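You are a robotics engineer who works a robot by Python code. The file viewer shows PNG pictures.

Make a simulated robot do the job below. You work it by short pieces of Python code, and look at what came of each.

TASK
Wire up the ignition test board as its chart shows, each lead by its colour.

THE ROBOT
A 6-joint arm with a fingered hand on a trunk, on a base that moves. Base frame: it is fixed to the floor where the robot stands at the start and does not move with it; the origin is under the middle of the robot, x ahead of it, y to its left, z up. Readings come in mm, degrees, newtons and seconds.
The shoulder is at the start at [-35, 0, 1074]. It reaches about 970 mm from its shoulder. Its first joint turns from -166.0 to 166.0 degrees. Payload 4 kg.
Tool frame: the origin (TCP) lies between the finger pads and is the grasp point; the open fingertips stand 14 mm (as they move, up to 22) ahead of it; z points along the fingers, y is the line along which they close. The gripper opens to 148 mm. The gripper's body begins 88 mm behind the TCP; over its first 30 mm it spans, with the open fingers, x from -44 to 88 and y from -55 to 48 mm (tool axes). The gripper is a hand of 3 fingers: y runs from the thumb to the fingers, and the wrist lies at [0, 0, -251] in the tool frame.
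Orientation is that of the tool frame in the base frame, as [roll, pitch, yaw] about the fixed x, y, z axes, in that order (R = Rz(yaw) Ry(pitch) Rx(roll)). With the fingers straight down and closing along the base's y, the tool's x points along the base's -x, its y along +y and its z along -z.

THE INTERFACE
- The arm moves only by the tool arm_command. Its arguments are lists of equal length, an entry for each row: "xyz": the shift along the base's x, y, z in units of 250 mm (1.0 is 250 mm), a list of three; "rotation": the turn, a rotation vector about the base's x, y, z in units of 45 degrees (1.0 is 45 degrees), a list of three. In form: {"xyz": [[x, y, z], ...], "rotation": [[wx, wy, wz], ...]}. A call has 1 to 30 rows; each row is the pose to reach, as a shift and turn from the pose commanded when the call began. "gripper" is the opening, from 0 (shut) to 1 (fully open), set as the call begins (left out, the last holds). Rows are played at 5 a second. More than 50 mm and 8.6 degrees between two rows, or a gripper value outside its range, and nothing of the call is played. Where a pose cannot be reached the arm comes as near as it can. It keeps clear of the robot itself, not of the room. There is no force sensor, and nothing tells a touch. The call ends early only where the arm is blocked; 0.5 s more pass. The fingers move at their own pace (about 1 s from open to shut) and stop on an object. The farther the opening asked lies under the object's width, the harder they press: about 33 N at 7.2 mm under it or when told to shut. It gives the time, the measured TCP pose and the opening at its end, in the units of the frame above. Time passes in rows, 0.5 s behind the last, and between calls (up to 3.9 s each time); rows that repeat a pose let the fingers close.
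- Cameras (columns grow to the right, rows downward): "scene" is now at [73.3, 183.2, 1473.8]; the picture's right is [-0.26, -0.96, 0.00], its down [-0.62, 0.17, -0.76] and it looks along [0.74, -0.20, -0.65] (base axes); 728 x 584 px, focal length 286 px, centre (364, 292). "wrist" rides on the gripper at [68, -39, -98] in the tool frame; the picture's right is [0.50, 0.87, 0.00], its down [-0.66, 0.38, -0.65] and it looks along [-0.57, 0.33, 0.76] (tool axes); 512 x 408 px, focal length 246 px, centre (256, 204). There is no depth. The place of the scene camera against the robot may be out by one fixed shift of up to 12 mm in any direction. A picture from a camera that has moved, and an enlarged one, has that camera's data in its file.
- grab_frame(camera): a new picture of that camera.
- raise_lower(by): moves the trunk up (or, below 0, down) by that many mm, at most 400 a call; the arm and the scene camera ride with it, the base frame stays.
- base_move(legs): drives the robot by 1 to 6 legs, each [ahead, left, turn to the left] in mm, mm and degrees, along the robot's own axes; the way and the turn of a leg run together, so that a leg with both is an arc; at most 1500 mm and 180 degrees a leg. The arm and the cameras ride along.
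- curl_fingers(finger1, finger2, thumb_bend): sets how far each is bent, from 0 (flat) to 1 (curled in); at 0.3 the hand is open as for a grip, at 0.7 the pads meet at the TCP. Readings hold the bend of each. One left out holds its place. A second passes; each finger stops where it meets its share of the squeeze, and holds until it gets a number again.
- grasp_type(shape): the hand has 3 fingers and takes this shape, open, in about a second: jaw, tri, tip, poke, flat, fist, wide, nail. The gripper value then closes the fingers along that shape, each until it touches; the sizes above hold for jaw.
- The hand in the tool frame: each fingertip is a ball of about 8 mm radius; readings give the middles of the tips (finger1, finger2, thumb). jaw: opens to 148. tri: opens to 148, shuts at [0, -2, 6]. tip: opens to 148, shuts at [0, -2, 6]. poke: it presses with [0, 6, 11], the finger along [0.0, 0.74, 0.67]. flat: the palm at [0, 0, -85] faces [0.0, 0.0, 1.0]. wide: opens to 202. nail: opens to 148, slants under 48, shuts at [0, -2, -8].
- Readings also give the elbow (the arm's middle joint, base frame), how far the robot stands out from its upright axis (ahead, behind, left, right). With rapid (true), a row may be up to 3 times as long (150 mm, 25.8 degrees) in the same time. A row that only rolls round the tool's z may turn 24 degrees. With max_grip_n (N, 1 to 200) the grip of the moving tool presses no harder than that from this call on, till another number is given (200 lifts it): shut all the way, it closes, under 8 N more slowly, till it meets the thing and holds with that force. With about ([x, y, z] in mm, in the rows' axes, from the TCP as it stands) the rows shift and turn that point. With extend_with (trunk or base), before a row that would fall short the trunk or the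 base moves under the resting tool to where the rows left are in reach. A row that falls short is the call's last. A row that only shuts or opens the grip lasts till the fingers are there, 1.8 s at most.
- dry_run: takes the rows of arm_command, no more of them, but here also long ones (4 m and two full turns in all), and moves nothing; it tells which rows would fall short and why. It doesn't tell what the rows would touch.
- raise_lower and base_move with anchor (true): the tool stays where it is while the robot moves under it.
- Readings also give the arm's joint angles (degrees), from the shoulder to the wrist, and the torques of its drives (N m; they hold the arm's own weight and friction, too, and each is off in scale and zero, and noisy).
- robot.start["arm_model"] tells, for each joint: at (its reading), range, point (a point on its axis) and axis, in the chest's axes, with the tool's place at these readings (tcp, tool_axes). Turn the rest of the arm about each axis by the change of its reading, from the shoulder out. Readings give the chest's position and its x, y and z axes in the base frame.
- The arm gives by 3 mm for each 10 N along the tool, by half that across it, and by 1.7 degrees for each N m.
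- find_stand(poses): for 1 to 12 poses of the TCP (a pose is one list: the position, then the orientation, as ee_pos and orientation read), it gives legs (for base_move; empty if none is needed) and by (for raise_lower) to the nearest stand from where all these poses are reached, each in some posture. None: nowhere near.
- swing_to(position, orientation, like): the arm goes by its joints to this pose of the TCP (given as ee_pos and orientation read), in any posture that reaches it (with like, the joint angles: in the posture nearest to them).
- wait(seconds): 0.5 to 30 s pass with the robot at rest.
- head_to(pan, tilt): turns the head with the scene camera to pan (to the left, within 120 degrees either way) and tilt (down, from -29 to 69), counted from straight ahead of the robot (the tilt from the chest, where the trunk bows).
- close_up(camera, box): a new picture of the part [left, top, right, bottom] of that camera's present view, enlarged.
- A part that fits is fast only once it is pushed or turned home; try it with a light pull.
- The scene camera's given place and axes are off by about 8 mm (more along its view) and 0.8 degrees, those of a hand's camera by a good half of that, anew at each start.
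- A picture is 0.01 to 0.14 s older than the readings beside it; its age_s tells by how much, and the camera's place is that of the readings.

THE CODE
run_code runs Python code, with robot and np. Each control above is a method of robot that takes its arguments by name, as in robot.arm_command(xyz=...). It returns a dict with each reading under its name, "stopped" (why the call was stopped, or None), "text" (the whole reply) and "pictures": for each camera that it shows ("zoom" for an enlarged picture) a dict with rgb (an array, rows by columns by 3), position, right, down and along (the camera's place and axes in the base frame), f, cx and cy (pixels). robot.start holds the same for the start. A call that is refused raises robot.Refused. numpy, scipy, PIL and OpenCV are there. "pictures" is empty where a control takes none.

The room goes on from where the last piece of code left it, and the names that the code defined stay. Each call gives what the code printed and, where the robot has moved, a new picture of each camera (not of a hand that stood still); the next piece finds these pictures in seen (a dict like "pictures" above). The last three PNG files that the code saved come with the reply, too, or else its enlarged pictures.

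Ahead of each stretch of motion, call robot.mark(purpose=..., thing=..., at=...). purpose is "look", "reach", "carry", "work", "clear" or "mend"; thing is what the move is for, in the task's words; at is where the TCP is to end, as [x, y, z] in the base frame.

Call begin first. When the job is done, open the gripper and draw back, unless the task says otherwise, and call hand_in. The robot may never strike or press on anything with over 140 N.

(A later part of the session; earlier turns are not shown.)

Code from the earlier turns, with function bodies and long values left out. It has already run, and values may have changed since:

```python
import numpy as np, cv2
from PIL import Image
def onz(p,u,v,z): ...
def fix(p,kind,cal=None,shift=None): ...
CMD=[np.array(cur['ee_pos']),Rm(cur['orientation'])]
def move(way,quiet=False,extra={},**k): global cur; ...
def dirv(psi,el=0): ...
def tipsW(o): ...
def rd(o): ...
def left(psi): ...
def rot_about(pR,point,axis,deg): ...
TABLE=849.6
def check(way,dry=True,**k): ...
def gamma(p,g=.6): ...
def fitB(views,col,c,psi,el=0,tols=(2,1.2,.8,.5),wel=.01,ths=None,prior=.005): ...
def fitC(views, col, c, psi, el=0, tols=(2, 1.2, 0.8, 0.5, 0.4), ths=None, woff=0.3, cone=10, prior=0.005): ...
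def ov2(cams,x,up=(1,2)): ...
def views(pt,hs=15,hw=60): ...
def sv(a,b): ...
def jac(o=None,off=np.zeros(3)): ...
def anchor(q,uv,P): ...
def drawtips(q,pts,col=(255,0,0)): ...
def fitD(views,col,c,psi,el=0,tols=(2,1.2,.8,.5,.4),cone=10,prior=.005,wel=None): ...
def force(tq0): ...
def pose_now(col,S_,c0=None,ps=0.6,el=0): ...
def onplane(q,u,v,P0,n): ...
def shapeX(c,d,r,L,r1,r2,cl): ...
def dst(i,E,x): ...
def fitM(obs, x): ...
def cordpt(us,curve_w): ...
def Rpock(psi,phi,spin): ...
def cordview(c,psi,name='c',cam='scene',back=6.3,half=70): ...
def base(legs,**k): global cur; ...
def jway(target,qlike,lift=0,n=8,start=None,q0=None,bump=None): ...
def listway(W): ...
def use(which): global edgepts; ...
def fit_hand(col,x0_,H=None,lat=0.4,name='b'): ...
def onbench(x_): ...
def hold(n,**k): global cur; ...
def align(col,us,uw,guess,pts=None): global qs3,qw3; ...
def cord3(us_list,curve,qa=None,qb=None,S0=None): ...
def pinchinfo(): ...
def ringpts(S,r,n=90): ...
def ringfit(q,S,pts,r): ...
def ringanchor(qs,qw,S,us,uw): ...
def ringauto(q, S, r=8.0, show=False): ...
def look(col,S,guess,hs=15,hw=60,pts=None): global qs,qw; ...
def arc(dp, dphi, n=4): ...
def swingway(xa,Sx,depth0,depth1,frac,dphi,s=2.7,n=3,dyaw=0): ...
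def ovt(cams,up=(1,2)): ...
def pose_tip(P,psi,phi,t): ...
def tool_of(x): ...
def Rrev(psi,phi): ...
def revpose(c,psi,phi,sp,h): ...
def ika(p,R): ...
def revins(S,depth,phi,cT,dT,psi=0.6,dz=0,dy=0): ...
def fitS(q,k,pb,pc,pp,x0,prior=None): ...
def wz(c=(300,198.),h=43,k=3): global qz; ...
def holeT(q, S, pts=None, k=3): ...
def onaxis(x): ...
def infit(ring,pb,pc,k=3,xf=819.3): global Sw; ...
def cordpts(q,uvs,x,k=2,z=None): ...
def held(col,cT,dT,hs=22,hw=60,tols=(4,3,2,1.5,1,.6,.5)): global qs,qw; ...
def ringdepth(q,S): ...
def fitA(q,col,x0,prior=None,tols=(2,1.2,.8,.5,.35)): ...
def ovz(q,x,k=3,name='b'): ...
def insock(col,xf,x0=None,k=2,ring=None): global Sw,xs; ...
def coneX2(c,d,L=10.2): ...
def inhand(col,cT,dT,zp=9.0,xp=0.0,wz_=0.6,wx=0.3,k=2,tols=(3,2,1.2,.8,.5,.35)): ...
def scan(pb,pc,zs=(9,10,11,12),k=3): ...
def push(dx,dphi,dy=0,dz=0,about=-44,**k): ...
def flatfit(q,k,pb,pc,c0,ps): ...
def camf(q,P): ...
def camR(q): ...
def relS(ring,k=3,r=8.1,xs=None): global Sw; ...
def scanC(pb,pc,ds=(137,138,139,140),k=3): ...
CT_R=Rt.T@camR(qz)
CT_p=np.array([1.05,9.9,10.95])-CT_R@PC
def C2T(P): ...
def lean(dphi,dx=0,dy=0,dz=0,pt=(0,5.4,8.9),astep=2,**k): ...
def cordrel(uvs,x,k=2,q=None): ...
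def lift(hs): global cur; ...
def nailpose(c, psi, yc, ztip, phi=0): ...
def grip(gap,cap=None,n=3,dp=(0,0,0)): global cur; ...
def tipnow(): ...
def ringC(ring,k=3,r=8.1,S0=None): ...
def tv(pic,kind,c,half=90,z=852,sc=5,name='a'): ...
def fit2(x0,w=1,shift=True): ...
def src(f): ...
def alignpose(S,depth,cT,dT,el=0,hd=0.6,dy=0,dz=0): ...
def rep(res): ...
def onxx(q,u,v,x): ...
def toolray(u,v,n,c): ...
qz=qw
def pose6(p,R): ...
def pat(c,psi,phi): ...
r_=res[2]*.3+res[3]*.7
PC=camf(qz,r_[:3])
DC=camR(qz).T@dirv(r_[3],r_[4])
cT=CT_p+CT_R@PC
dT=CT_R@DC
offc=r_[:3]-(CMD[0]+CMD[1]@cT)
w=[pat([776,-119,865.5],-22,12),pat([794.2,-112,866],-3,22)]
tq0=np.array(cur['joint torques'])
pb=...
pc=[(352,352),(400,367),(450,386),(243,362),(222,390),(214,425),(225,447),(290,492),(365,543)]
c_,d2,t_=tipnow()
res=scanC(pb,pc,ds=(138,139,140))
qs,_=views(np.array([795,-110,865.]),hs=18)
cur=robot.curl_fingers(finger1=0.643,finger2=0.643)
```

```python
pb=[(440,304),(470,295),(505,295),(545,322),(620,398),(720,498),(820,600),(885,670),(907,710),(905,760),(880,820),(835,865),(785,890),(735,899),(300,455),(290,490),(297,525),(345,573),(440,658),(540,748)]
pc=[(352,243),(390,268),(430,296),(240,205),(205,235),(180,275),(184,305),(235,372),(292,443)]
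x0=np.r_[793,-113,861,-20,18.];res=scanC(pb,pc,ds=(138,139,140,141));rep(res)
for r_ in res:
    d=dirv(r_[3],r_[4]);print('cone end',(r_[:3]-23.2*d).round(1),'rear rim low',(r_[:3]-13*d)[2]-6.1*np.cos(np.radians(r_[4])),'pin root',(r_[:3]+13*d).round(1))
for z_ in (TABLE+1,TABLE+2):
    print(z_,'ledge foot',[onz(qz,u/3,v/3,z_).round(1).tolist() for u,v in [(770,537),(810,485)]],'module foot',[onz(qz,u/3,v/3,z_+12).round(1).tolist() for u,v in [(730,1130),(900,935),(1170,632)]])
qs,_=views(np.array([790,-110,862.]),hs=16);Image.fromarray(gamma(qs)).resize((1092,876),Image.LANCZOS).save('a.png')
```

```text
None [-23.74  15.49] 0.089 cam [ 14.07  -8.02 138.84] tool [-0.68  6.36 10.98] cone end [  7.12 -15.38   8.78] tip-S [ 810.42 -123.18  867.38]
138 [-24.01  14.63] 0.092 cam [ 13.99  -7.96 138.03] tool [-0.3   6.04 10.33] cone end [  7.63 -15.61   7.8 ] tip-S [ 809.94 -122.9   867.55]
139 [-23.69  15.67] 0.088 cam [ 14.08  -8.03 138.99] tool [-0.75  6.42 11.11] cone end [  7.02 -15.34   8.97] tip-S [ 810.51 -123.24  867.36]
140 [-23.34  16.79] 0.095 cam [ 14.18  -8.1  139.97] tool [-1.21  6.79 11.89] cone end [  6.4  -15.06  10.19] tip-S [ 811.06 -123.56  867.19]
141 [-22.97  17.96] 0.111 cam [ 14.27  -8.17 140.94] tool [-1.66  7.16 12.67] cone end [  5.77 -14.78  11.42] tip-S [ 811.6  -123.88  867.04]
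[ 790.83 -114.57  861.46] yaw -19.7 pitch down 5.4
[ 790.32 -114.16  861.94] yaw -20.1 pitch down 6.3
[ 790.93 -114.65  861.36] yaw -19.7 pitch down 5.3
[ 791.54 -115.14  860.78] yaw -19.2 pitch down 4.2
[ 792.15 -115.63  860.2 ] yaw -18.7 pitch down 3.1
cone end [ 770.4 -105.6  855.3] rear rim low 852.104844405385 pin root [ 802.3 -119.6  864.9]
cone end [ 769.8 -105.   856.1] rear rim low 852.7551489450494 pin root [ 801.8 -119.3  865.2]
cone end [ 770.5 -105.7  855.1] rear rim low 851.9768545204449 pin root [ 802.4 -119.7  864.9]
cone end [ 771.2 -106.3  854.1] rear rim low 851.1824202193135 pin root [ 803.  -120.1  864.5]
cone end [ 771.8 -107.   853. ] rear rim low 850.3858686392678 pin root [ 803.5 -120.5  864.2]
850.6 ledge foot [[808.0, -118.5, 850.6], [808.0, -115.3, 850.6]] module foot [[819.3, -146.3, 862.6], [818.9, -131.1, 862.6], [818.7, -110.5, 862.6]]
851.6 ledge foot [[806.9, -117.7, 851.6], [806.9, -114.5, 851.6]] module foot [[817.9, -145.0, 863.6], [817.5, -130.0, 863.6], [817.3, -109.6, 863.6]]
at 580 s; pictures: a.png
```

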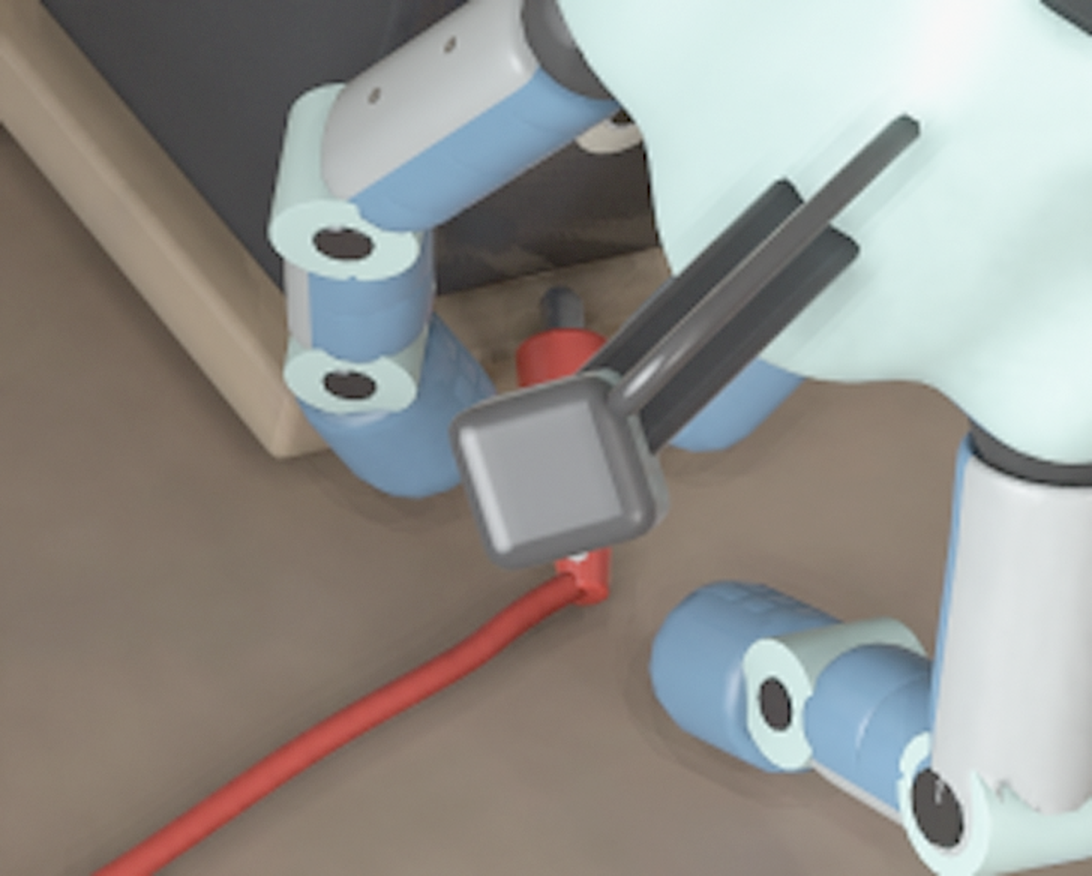

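```python
print('cord',[onz(qs,u/1.5,v/1.5,TABLE+3).round(1).tolist() for u,v in [(575,587),(520,622),(470,657),(380,702),(250,778)]])
fw=fix(robot.grab_frame(camera='wrist')['pictures']['wrist'],'wrist')
print('cord w',[onz(fw,u,v,TABLE+4.5).round(1).tolist() for u,v in [(260,160),(264,135),(271,105),(282,55)]])
r_=res[2]*.5+res[3]*.5;xp=r_.copy()
cT=C2T(r_[:3]);Pw=CMD[0]+CMD[1]@cT;print(cT,Pw)
R=Rrev(-21,19);p=Pw-R@np.array([1.3,9.7,6.2]);print(p,CMD[0])
err=np.array(cur['ee_pos'])-CMD[0]
print('tips (reading frame)',np.array([p+err+R@np.array(t) for t in cur['fingertips']])-[0,0,TABLE]);print(tipsW(cur)-[0,0,TABLE])
```

```text
cord [[772.7, -106.2, 852.6], [769.1, -96.0, 852.6], [765.3, -86.4, 852.6], [761.5, -71.3, 852.6], [754.4, -48.7, 852.6]]
cord w [[772.7, -103.0, 854.1], [766.9, -89.0, 854.1], [762.3, -75.0, 854.1], [755.9, -56.9, 854.1]]
[-0.98  6.6  11.5 ] [ 794.56 -111.64  860.25]
[ 783.65 -108.85  862.95] [ 784.2  -110.12  868.44]
tips (reading frame) [[ 797.3   -99.52    9.83]
 [ 784.01 -130.51   10.23]
 [ 750.23  -99.55   10.57]]
[[ 793.74  -96.15   15.93]
 [ 790.43 -129.71   16.37]
 [ 748.91 -110.43   14.27]]
at 580 s; pictures: none, as the robot has not moved
```

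```python
p=Pw-R@np.array([1.3,9.7,6.7])
robot.mark(purpose='reach',thing='red lead, first plug: grip at its axis',at=[float(a) for a in p])
o=move([(p+[0,0,3.8],Rrev(-17,19.5)),(p+[0,0,0.9],R)],step=2,astep=4.5);print('F',force(tq0),tipsW(cur)[:,2]-TABLE)
tq0=np.array(cur['joint torques'])
wz((286,192),54,3)
```

```text
t 581.4 pos [781.5, -111.1, 865.2] err [-2.   -2.31  0.87] aerr [-0.09  0.04  0.  ] 
 q [28.6, 42.1, 0.0, 76.8, 11.7, 34.1, -14.8] tips [[16.8, 10.3, 6.7], [-16.9, 9.2, 5.9], [-0.1, -31.0, -8.3]] [0.64, 0.64, 0.43] base [200.5, 203.5, 0.4] chest [134.0, 202.5, 1079.2]
F [ 0.6  0.7 -0.1] [12.59 13.05 13.36]
at 581 s; pictures: scene, wrist, b.png
```

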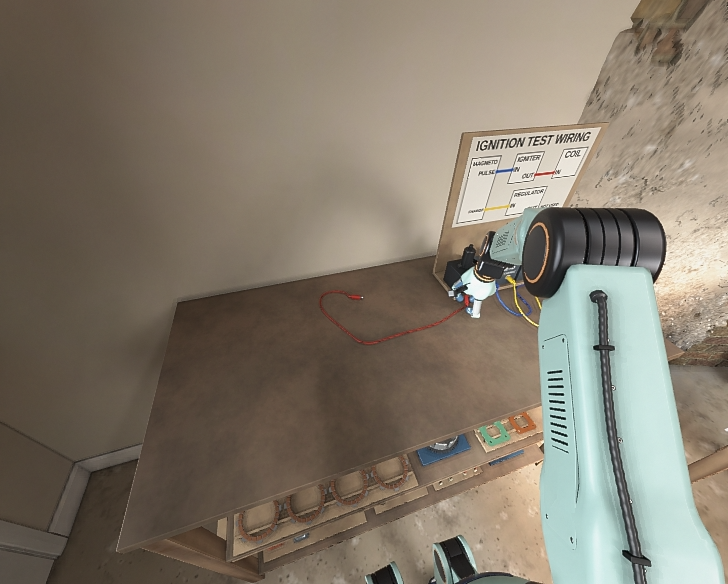

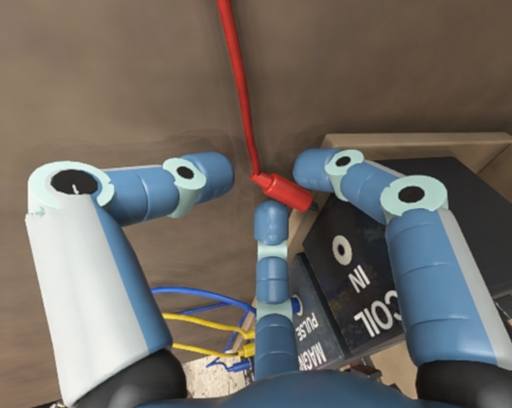

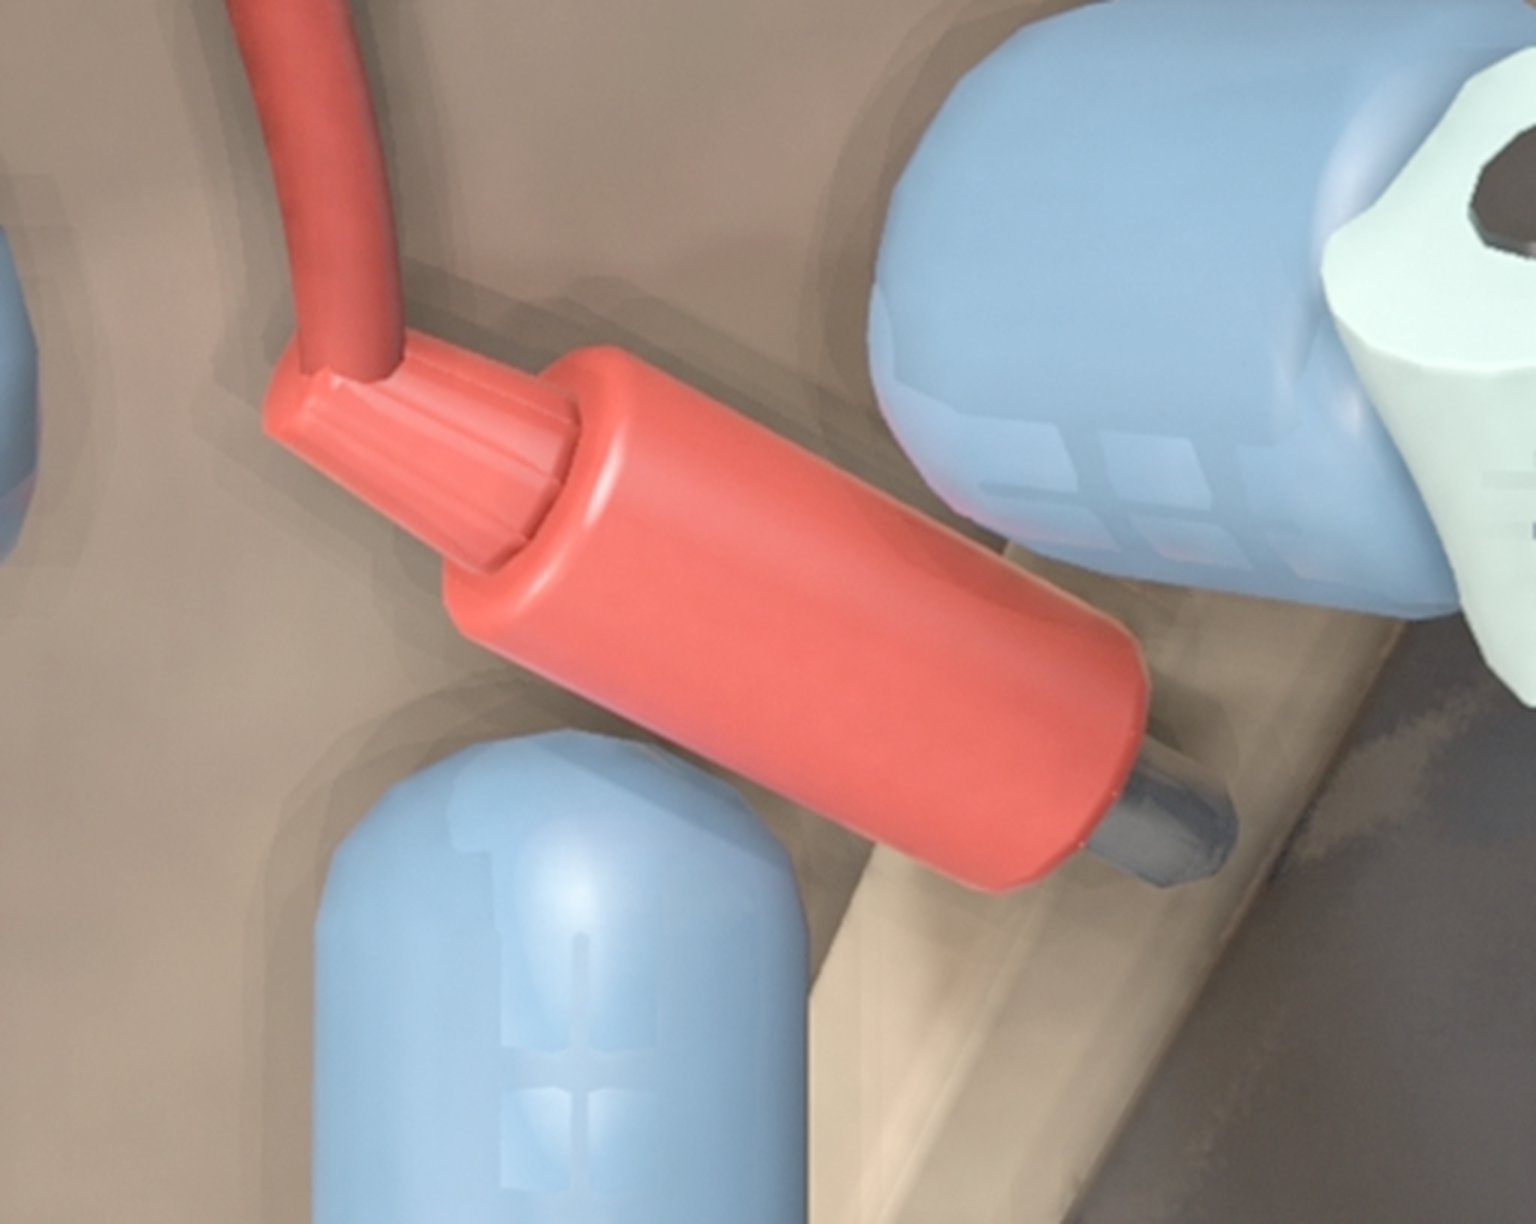

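```python
pb=[(537,377),(570,354),(608,345),(640,357),(730,405),(850,471),(960,533),(1070,596),(1128,631),(1148,680),(1142,735),(1118,790),(1080,845),(1040,880),(1000,891),(930,864),(800,799),(660,729),(540,669),(465,632),(445,600),(444,563)]
pc=[(412,329),(470,351),(525,371),(297,335),(272,372),(263,412),(272,432),(350,487),(432,547)]
x0=xp.copy();res=scanC(pb,pc,ds=(136,137,138,139));rep(res)
for r_ in res:
    d=dirv(r_[3],r_[4]);print('cone end',(r_[:3]-23.2*d).round(1),'rear rim low',((r_[:3]-13*d)[2]-6.1*np.cos(np.radians(r_[4]))).round(1),'pin root',(r_[:3]+13*d).round(1))
for z_ in (TABLE,TABLE+1,TABLE+2):
    print(z_,'ledge foot',[onz(qz,u/3,v/3,z_).round(1).tolist() for u,v in [(812,990),(875,845),(1005,545)]],'module foot',[onz(qz,u/3,v/3,z_+12).round(1).tolist() for u,v in [(1065,1215),(1245,920),(1405,625)]])
```

```text
None [-24.2   16.16] 0.082 cam [ 17.89  -6.13 136.76] tool [1.2  9.7  8.19] cone end [  2.48 -13.44   7.03] tip-S [ 810.39 -122.89  866.46]
136 [-24.88  14.96] 0.083 cam [ 17.8   -6.09 136.02] tool [1.54 9.4  7.6 ] cone end [  3.1  -13.69   5.97] tip-S [ 810.08 -122.68  866.48]
137 [-23.98  16.54] 0.081 cam [ 17.92  -6.14 136.99] tool [1.09 9.79 8.38] cone end [  2.28 -13.35   7.37] tip-S [ 810.49 -122.96  866.46]
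138 [-23.   18.2] 0.09 cam [ 18.02  -6.19 137.96] tool [ 0.63 10.18  9.15] cone end [  1.44 -13.     8.81] tip-S [ 810.87 -123.19  866.48]
139 [-21.84  20.13] 0.109 cam [ 18.13  -6.25 138.92] tool [ 0.18 10.57  9.91] cone end [  0.55 -12.63  10.35] tip-S [ 811.22 -123.35  866.58]
[ 790.94 -114.15  860.29] yaw -3.2 pitch down 2.9
[ 790.62 -113.66  860.74] yaw -3.9 pitch down 4.0
[ 791.04 -114.31  860.14] yaw -3.0 pitch down 2.5
[ 791.46 -114.95  859.54] yaw -2.0 pitch down 0.8
[ 791.87 -115.59  858.94] yaw -0.9 pitch down -1.1
cone end [ 770.6 -105.   853.8] rear rim low 850.8 pin root [ 802.3 -119.3  863.9]
cone end [ 770.3 -104.2  854.8] rear rim low 851.5 pin root [ 802.  -118.9  864.1]
cone end [ 770.7 -105.3  853.5] rear rim low 850.6 pin root [ 802.4 -119.4  863.8]
cone end [ 771.2 -106.3  852.3] rear rim low 849.7 pin root [ 802.8 -119.8  863.6]
cone end [ 771.6 -107.5  851. ] rear rim low 848.7 pin root [ 803.2 -120.1  863.4]
849.6 ledge foot [[808.0, -153.4, 849.6], [807.8, -142.1, 849.6], [807.5, -121.8, 849.6]] module foot [[819.0, -158.6, 861.6], [819.5, -135.2, 861.6], [818.9, -115.7, 861.6]]
850.6 ledge foot [[807.1, -152.0, 850.6], [807.0, -140.9, 850.6], [806.7, -120.7, 850.6]] module foot [[817.9, -156.9, 862.6], [818.4, -133.8, 862.6], [817.8, -114.6, 862.6]]
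851.6 ledge foot [[806.3, -150.6, 851.6], [806.1, -139.6, 851.6], [805.9, -119.7, 851.6]] module foot [[816.8, -155.3, 863.6], [817.3, -132.4, 863.6], [816.7, -113.4, 863.6]]
at 581 s; pictures: none, as the robot has not moved
```

```python
P_=CMD[0]+CMD[1]@np.array([0,8,6.])
p,R=rot_about((CMD[0],CMD[1]),P_,[0,0,1],-2.3);p=p+R@np.array([-0.2,0.0,0])+[0,0,-2.3]
o=move([(p,R)],step=1.3,extra={'max_grip_n':16});h=tipsW(cur)[:2,2].mean()-TABLE;print('F',force(tq0),h,tipsW(cur)[:,2]-TABLE)
wz((286,194),54,3)
```

```text
t 582.2 pos [781.2, -108.9, 864.0] err [-2.36 -0.28  1.97] aerr [-0.09  0.04 -0.1 ] 
 q [28.2, 42.2, 0.0, 77.0, 10.2, 33.6, -11.0] tips [[17.1, 8.3, 6.1], [-16.9, 9.2, 5.9], [-0.1, -31.0, -8.3]] [0.64, 0.64, 0.43] base [200.5, 203.5, 0.4] chest [133.9, 202.5, 1079.2]
F [ 0.7 -0.8 -1.4] 11.575439666858642 [11.3  11.85 12.16]
at 582 s; pictures: scene, wrist, b.png
```

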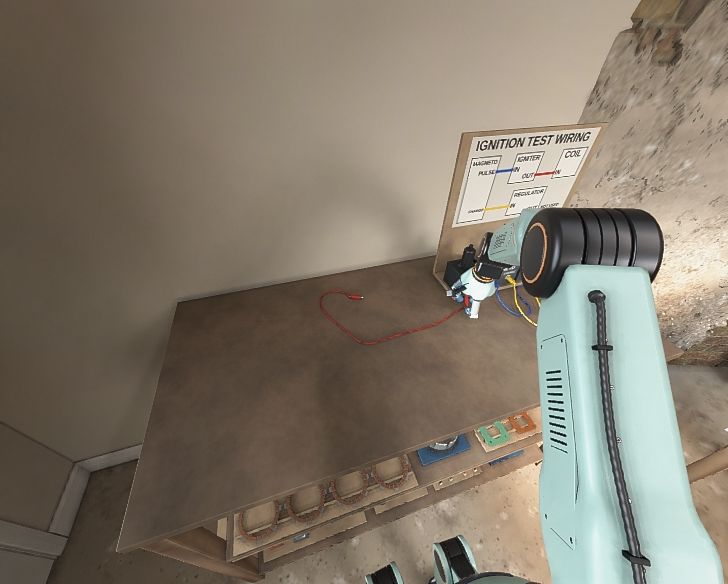

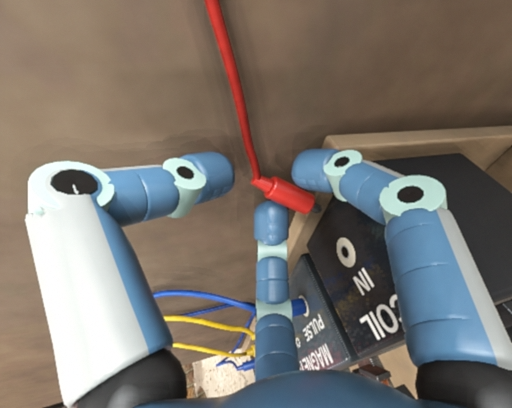

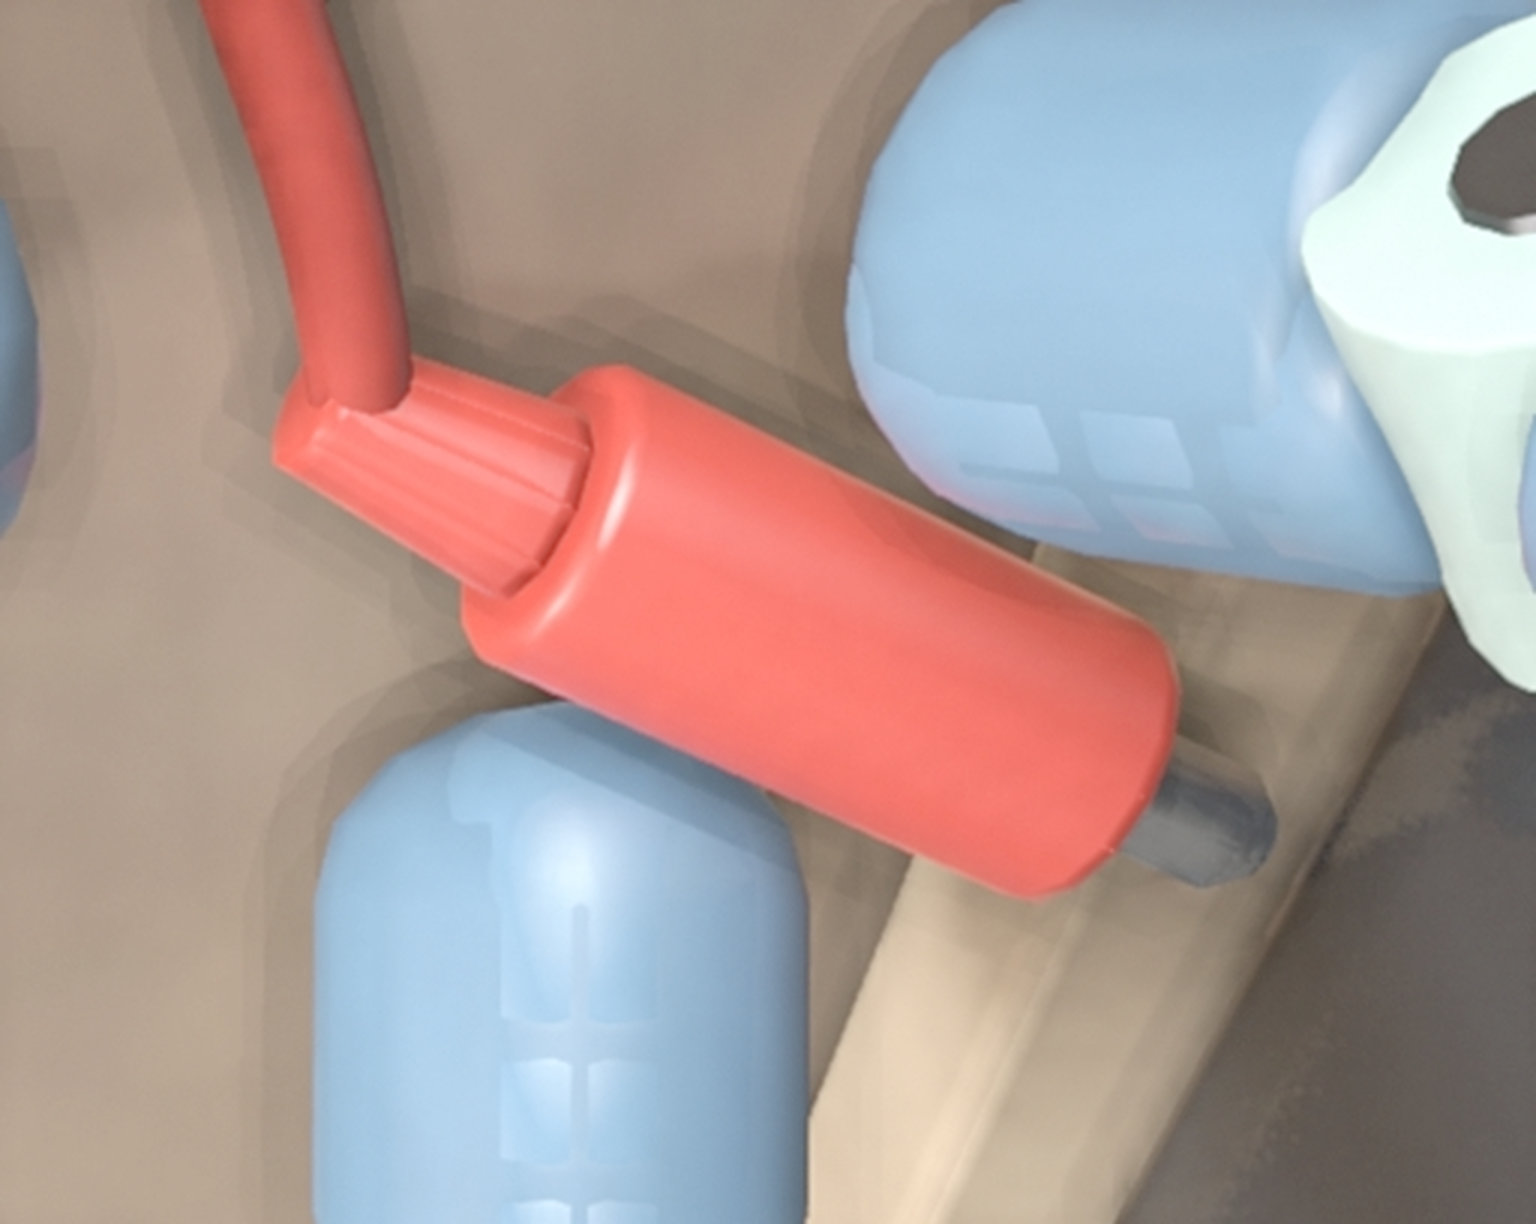

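```python
pb=[(548,398),(583,373),(622,364),(655,375),(750,422),(870,483),(980,540),(1090,596),(1155,630),(1178,680),(1175,735),(1152,792),(1115,850),(1075,887),(1035,900),(960,872),(830,812),(690,750),(570,696),(485,657),(465,628),(462,590)]
pc=[(422,356),(480,376),(535,394),(302,372),(280,405),(273,445),(282,465),(360,517),(450,575)]
x0=xp.copy();res=scanC(pb,pc,ds=(135,136,137,138));rep(res)
for r_ in res:
    d=dirv(r_[3],r_[4]);print('cone end',(r_[:3]-23.2*d).round(1),'rear rim low',((r_[:3]-13*d)[2]-6.1*np.cos(np.radians(r_[4]))).round(1),'pin root',(r_[:3]+13*d).round(1))
print(tipsW(cur))
qs,_=views(np.array([790,-105,862.]),hs=16);Image.fromarray(gamma(qs)).resize((1092,876),Image.LANCZOS).save('a.png')
```

```text
None [-24.38  16.  ] 0.087 cam [ 18.64  -4.46 135.52] tool [ 1.19 10.59  6.17] cone end [  1.63 -12.57   4.91] tip-S [ 810.68 -122.79  867.21]
135 [-24.89  15.19] 0.087 cam [ 18.58  -4.44 135.01] tool [ 1.43 10.38  5.77] cone end [  2.07 -12.76   4.19] tip-S [ 810.47 -122.65  867.21]
136 [-23.89  16.8 ] 0.087 cam [ 18.7   -4.48 135.98] tool [ 0.97 10.78  6.54] cone end [  1.22 -12.4    5.6 ] tip-S [ 810.86 -122.91  867.22]
137 [-22.8   18.48] 0.099 cam [ 18.81  -4.53 136.94] tool [ 0.52 11.17  7.29] cone end [  0.35 -12.02   7.04] tip-S [ 811.23 -123.12  867.26]
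138 [-21.39  20.61] 0.121 cam [ 18.92  -4.58 137.91] tool [ 0.06 11.57  8.06] cone end [ -0.64 -11.62   8.67] tip-S [ 811.56 -123.2   867.44]
[ 791.24 -113.98  861.09] yaw -1.1 pitch down 3.1
[ 791.04 -113.63  861.4 ] yaw -1.6 pitch down 3.9
[ 791.43 -114.3   860.81] yaw -0.6 pitch down 2.3
[ 791.82 -114.96  860.22] yaw 0.4 pitch down 0.6
[ 792.21 -115.62  859.63] yaw 1.7 pitch down -1.5
cone end [ 770.9 -104.8  854.7] rear rim low 851.6 pin root [ 802.6 -119.1  864.7]
cone end [ 770.7 -104.2  855.3] rear rim low 852.1 pin root [ 802.4 -118.9  864.8]
cone end [ 771.1 -105.3  854.1] rear rim low 851.2 pin root [ 802.8 -119.3  864.6]
cone end [ 771.5 -106.4  852.9] rear rim low 850.3 pin root [ 803.2 -119.7  864.3]
cone end [ 772.  -107.7  851.5] rear rim low 849.3 pin root [ 803.5 -120.1  864.2]
[[ 797.01  -97.12  860.9 ]
 [ 784.23 -128.63  861.45]
 [ 751.78  -96.28  861.76]]
at 582 s; pictures: a.png
```

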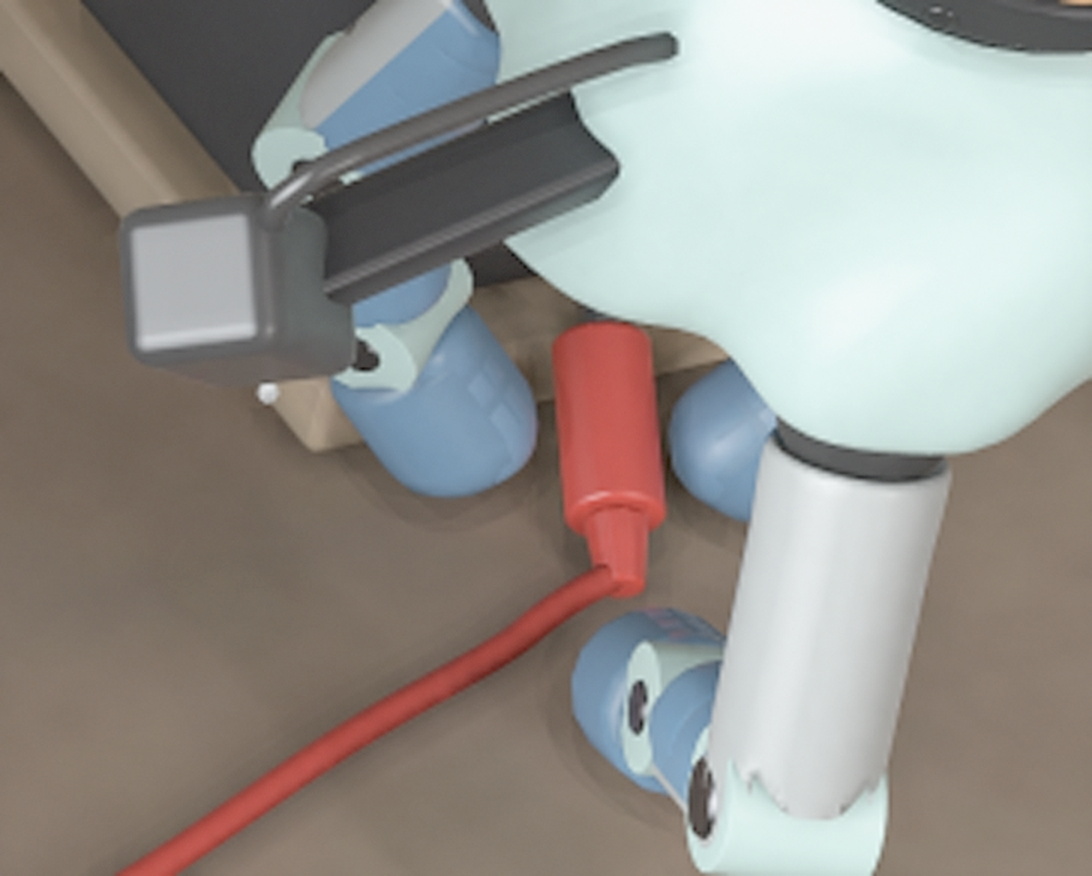

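```python
o=move([(CMD[0]-1.5*dirv(-23.3)-0.3*left(-23.3)+[0,0,0.1],CMD[1])],step=2,quiet=True);rd(cur);print('F',force(tq0),tipsW(cur)[:,2]-TABLE)
cur=robot.curl_fingers(finger1=0.687,finger2=0.687);rd(cur);print('F',force(tq0),cur['ee_pos'])
robot.mark(purpose='carry',thing='red lead, first plug to COIL IN',at=[782.,-131.,898.])
lift((0.5,1.5,3,5.5,8))
wz((288,192),54,3)
```

```text
582.8 [0.64, 0.64, 0.43] [[15.9, 9.8, 5.3], [-16.9, 9.2, 5.9], [-0.1, -31.0, -8.3]]
F [ 0.  -0.1 -0.2] [12.05 11.35 11.66]
584.0 [0.68, 0.67, 0.43] [[10.9, 3.7, 5.6], [-12.1, 4.6, 6.9], [-0.1, -31.0, -8.3]]
F [ 0.5  0.1 -6.2] [779.9, -110.1, 864.6]
585.6 [0.68, 0.69, 0.43] [[13.0, -0.1, 6.2], [-10.7, 2.3, 6.3], [-0.1, -31.0, -8.3]]
[779.7, -109.9, 871.8] F [ 0.3 -0.1 -0.5]
[[ 786.63  -98.73   16.31]
 [ 779.33 -121.4    16.99]
 [ 750.28  -97.28   19.96]]
at 586 s; pictures: scene, wrist, b.png
```

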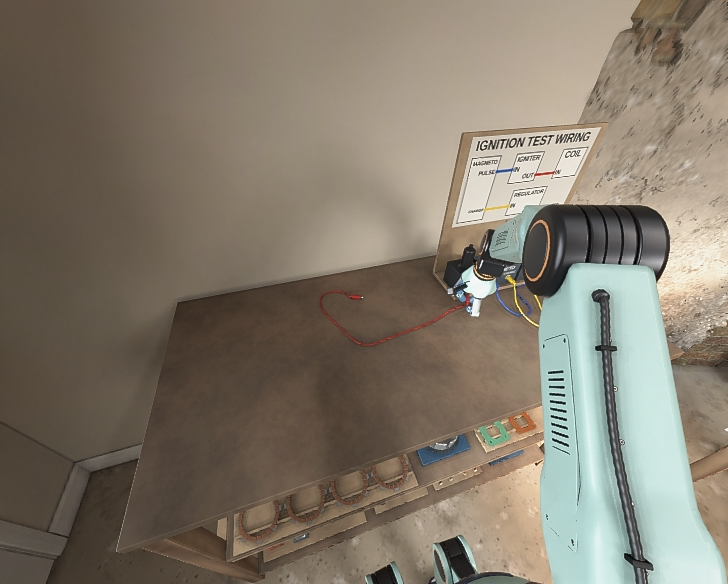

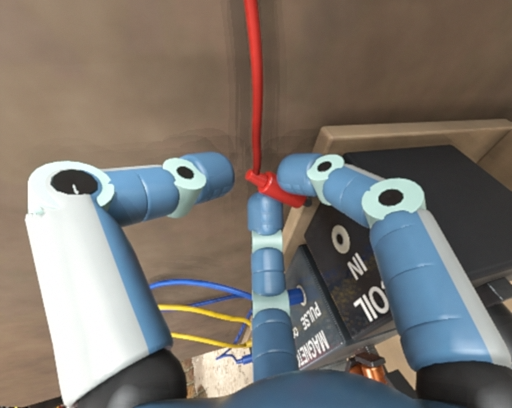

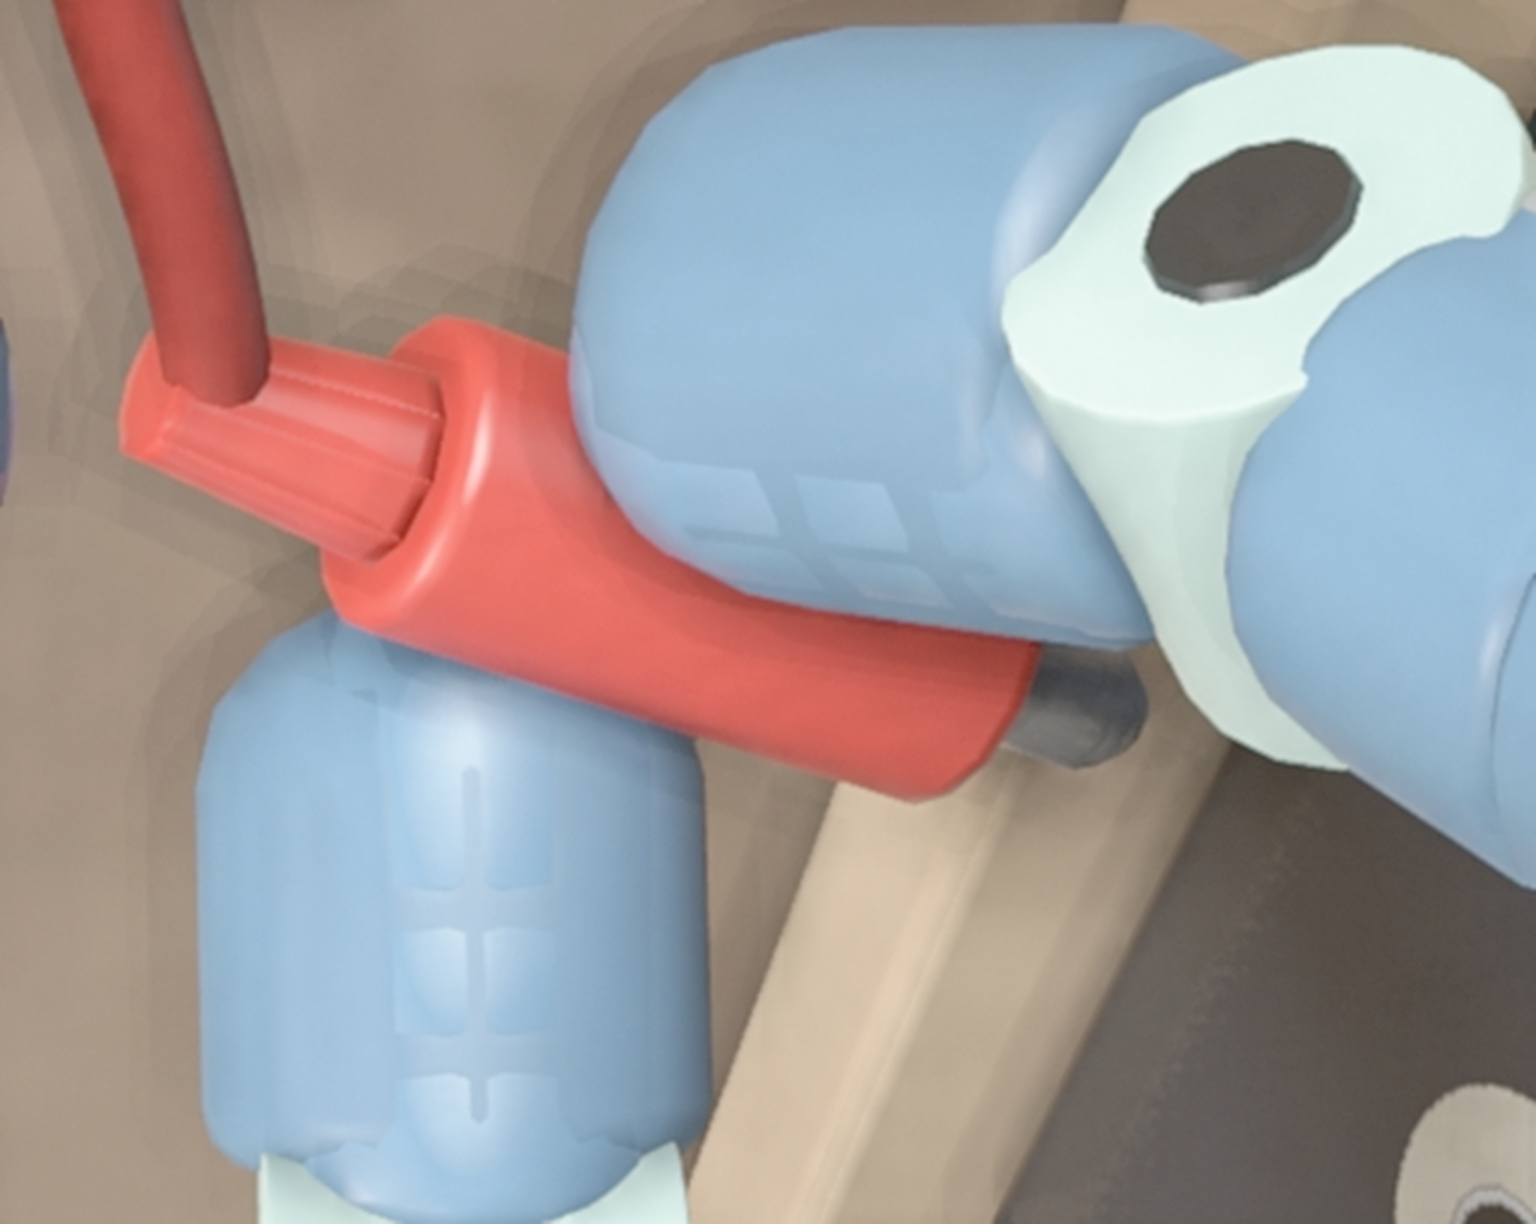

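```python
pb=[(390,352),(415,330),(448,316),(480,321),(560,350),(323,552),(324,585),(340,620),(370,634),(480,670),(600,708),(720,745),(850,784),(912,801),(945,790),(980,755),(1012,705),(1035,655)]
pc=[(280,338),(330,346),(380,355),(152,332),(128,372),(119,420),(127,456),(200,489),(310,539)]
x0=xp+[-3,0,8,0,0];res=scanC(pb,pc,ds=(135,136,137,138));rep(res)
```

```text
None [-22.32   8.43] 0.096 cam [ 14.25  -8.31 134.98] tool [1.77 5.14 8.24] cone end [  1.38 -17.66   3.96] tip-S [ 807.04 -120.07  868.89]
135 [-22.3    8.45] 0.094 cam [ 14.25  -8.31 135.  ] tool [1.76 5.15 8.26] cone end [  1.37 -17.66   3.99] tip-S [ 807.04 -120.08  868.88]
136 [-21.49   9.75] 0.099 cam [ 14.33  -8.36 135.97] tool [1.29 5.51 9.03] cone end [  0.57 -17.38   5.28] tip-S [ 807.44 -120.43  868.77]
137 [-20.6   11.15] 0.114 cam [ 14.4   -8.41 136.94] tool [0.82 5.87 9.8 ] cone end [ -0.25 -17.08   6.62] tip-S [ 807.83 -120.75  868.69]
138 [-19.51  12.76] 0.135 cam [ 14.48  -8.47 137.91] tool [ 0.35  6.23 10.57] cone end [ -1.14 -16.78   8.05] tip-S [ 808.21 -120.99  868.69]
[ 786.72 -111.73  865.63] yaw 1.0 pitch down 10.6
[ 786.73 -111.75  865.62] yaw 1.0 pitch down 10.6
[ 787.09 -112.42  865.01] yaw 1.8 pitch down 9.3
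[ 787.45 -113.09  864.4 ] yaw 2.7 pitch down 7.9
[ 787.81 -113.75  863.79] yaw 3.7 pitch down 6.3
at 586 s; pictures: none, as the robot has not moved
```

```python
r_=res[1]*.6+res[2]*.4;PC=camf(qz,r_[:3]);DC=camR(qz).T@dirv(r_[3],r_[4]);cT=CT_p+CT_R@PC;dT=CT_R@DC
Sr=np.array([821.5,-129.2,891.0])
pe,Re,v=alignpose(Sr,-8,cT,dT,el=0.5,hd=0.6);print(pe,v)
pm,Rmm,_=alignpose(Sr+[0,5,-10],-10,cT,dT,el=5,hd=-10)
o=move([(pm,Rmm),(pe,Re)],step=6,astep=4)
tq0=np.array(cur['joint torques'])
wz((292,192),54,3);c_,d2,t_=tipnow();print(t_,d2)
```

```text
[ 784.51 -131.01  898.25] [-0.69 10.59]
t 588.3 pos [781.5, -134.1, 898.8] err [-3.01 -3.09  0.55] aerr [-0.   -0.11 -0.11] 
 q [31.6, 47.8, 0.0, 58.1, 12.3, 57.1, -35.7] tips [[9.8, 5.7, 6.7], [-6.1, 0.5, 4.1], [-0.1, -31.0, -8.3]] [0.68, 0.71, 0.43] base [200.5, 203.5, 0.4] chest [134.0, 202.5, 1079.2]
[ 810.59 -131.06  891.63] [1.   0.01 0.01]
at 588 s; pictures: scene, wrist, b.png
```

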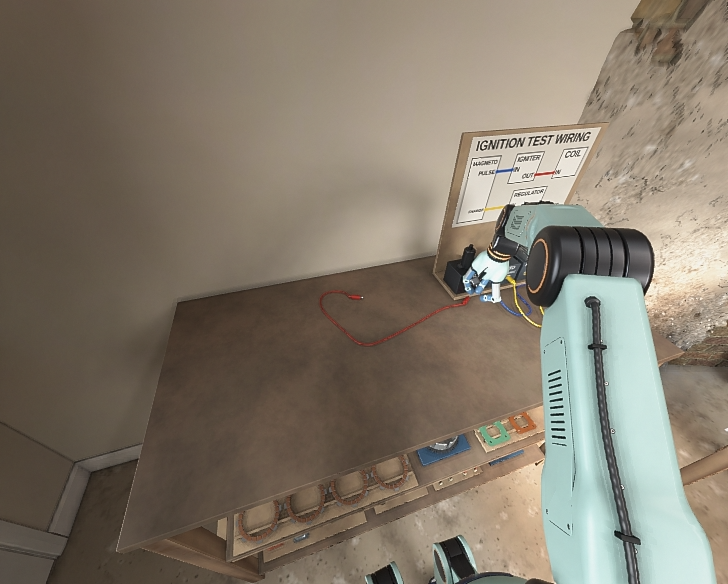

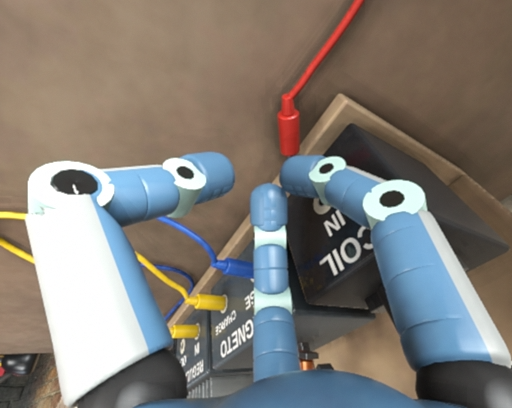

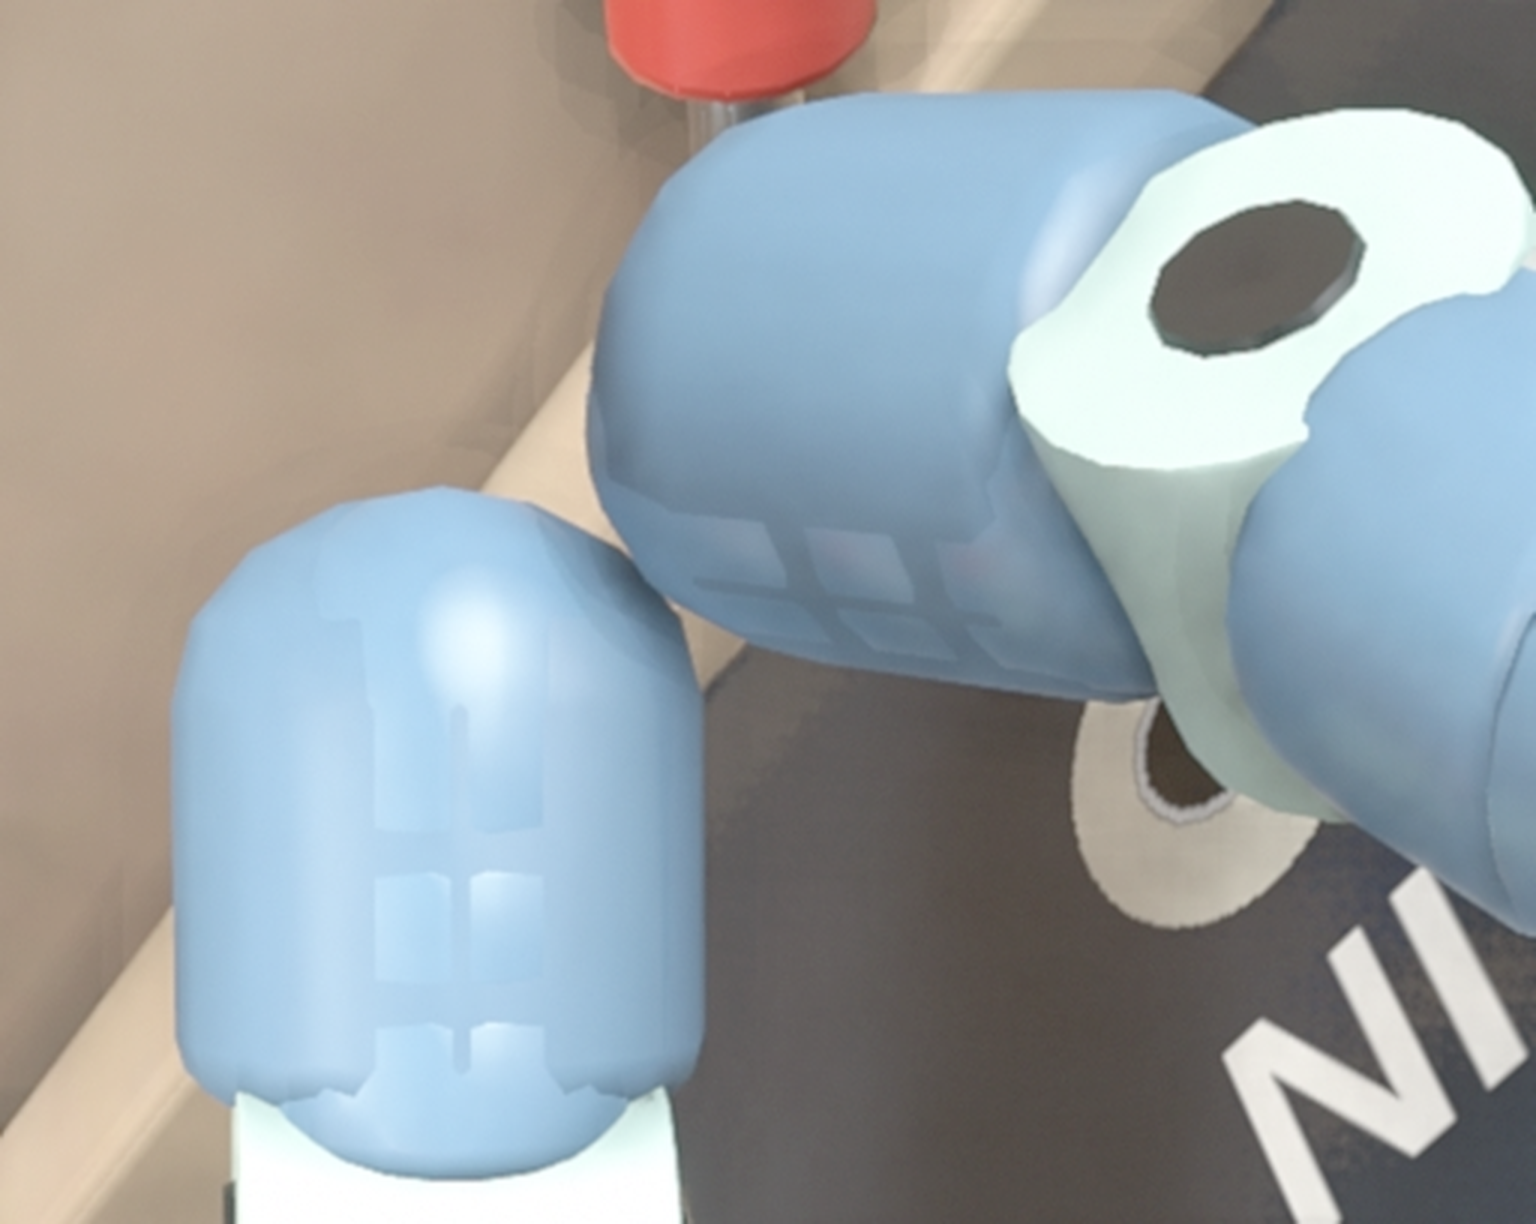

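```python
ring=[(1082,712),(1072,780),(1080,850),(1115,905),(1175,928),(1240,912),(1290,865),(1315,828)]
Sf,S1=ringC(ring,S0=np.array([818.6,-131,892.]));print('COIL in CMD frame',CMD[0]+CMD[1]@C2T(S1),CMD[0]+CMD[1]@C2T(Sf))
Sr=CMD[0]+CMD[1]@C2T(S1)
wz((300,122),54,3)
qs,_=views(np.array([785,-105,858.]),hs=22);Image.fromarray(gamma(qs)).resize((1092,876),Image.LANCZOS).save('a.png')
```

```text
ring free [ 817.42 -129.65  891.85] 0.49 cam [ 39.95  -1.74 147.38] | on old depth [ 818.24 -130.2   891.1 ] cam [ 40.25  -1.71 148.58]
COIL in CMD frame [ 821.15 -128.43  890.45] [ 820.34 -127.88  891.21]
at 588 s; pictures: b.png, a.png
```

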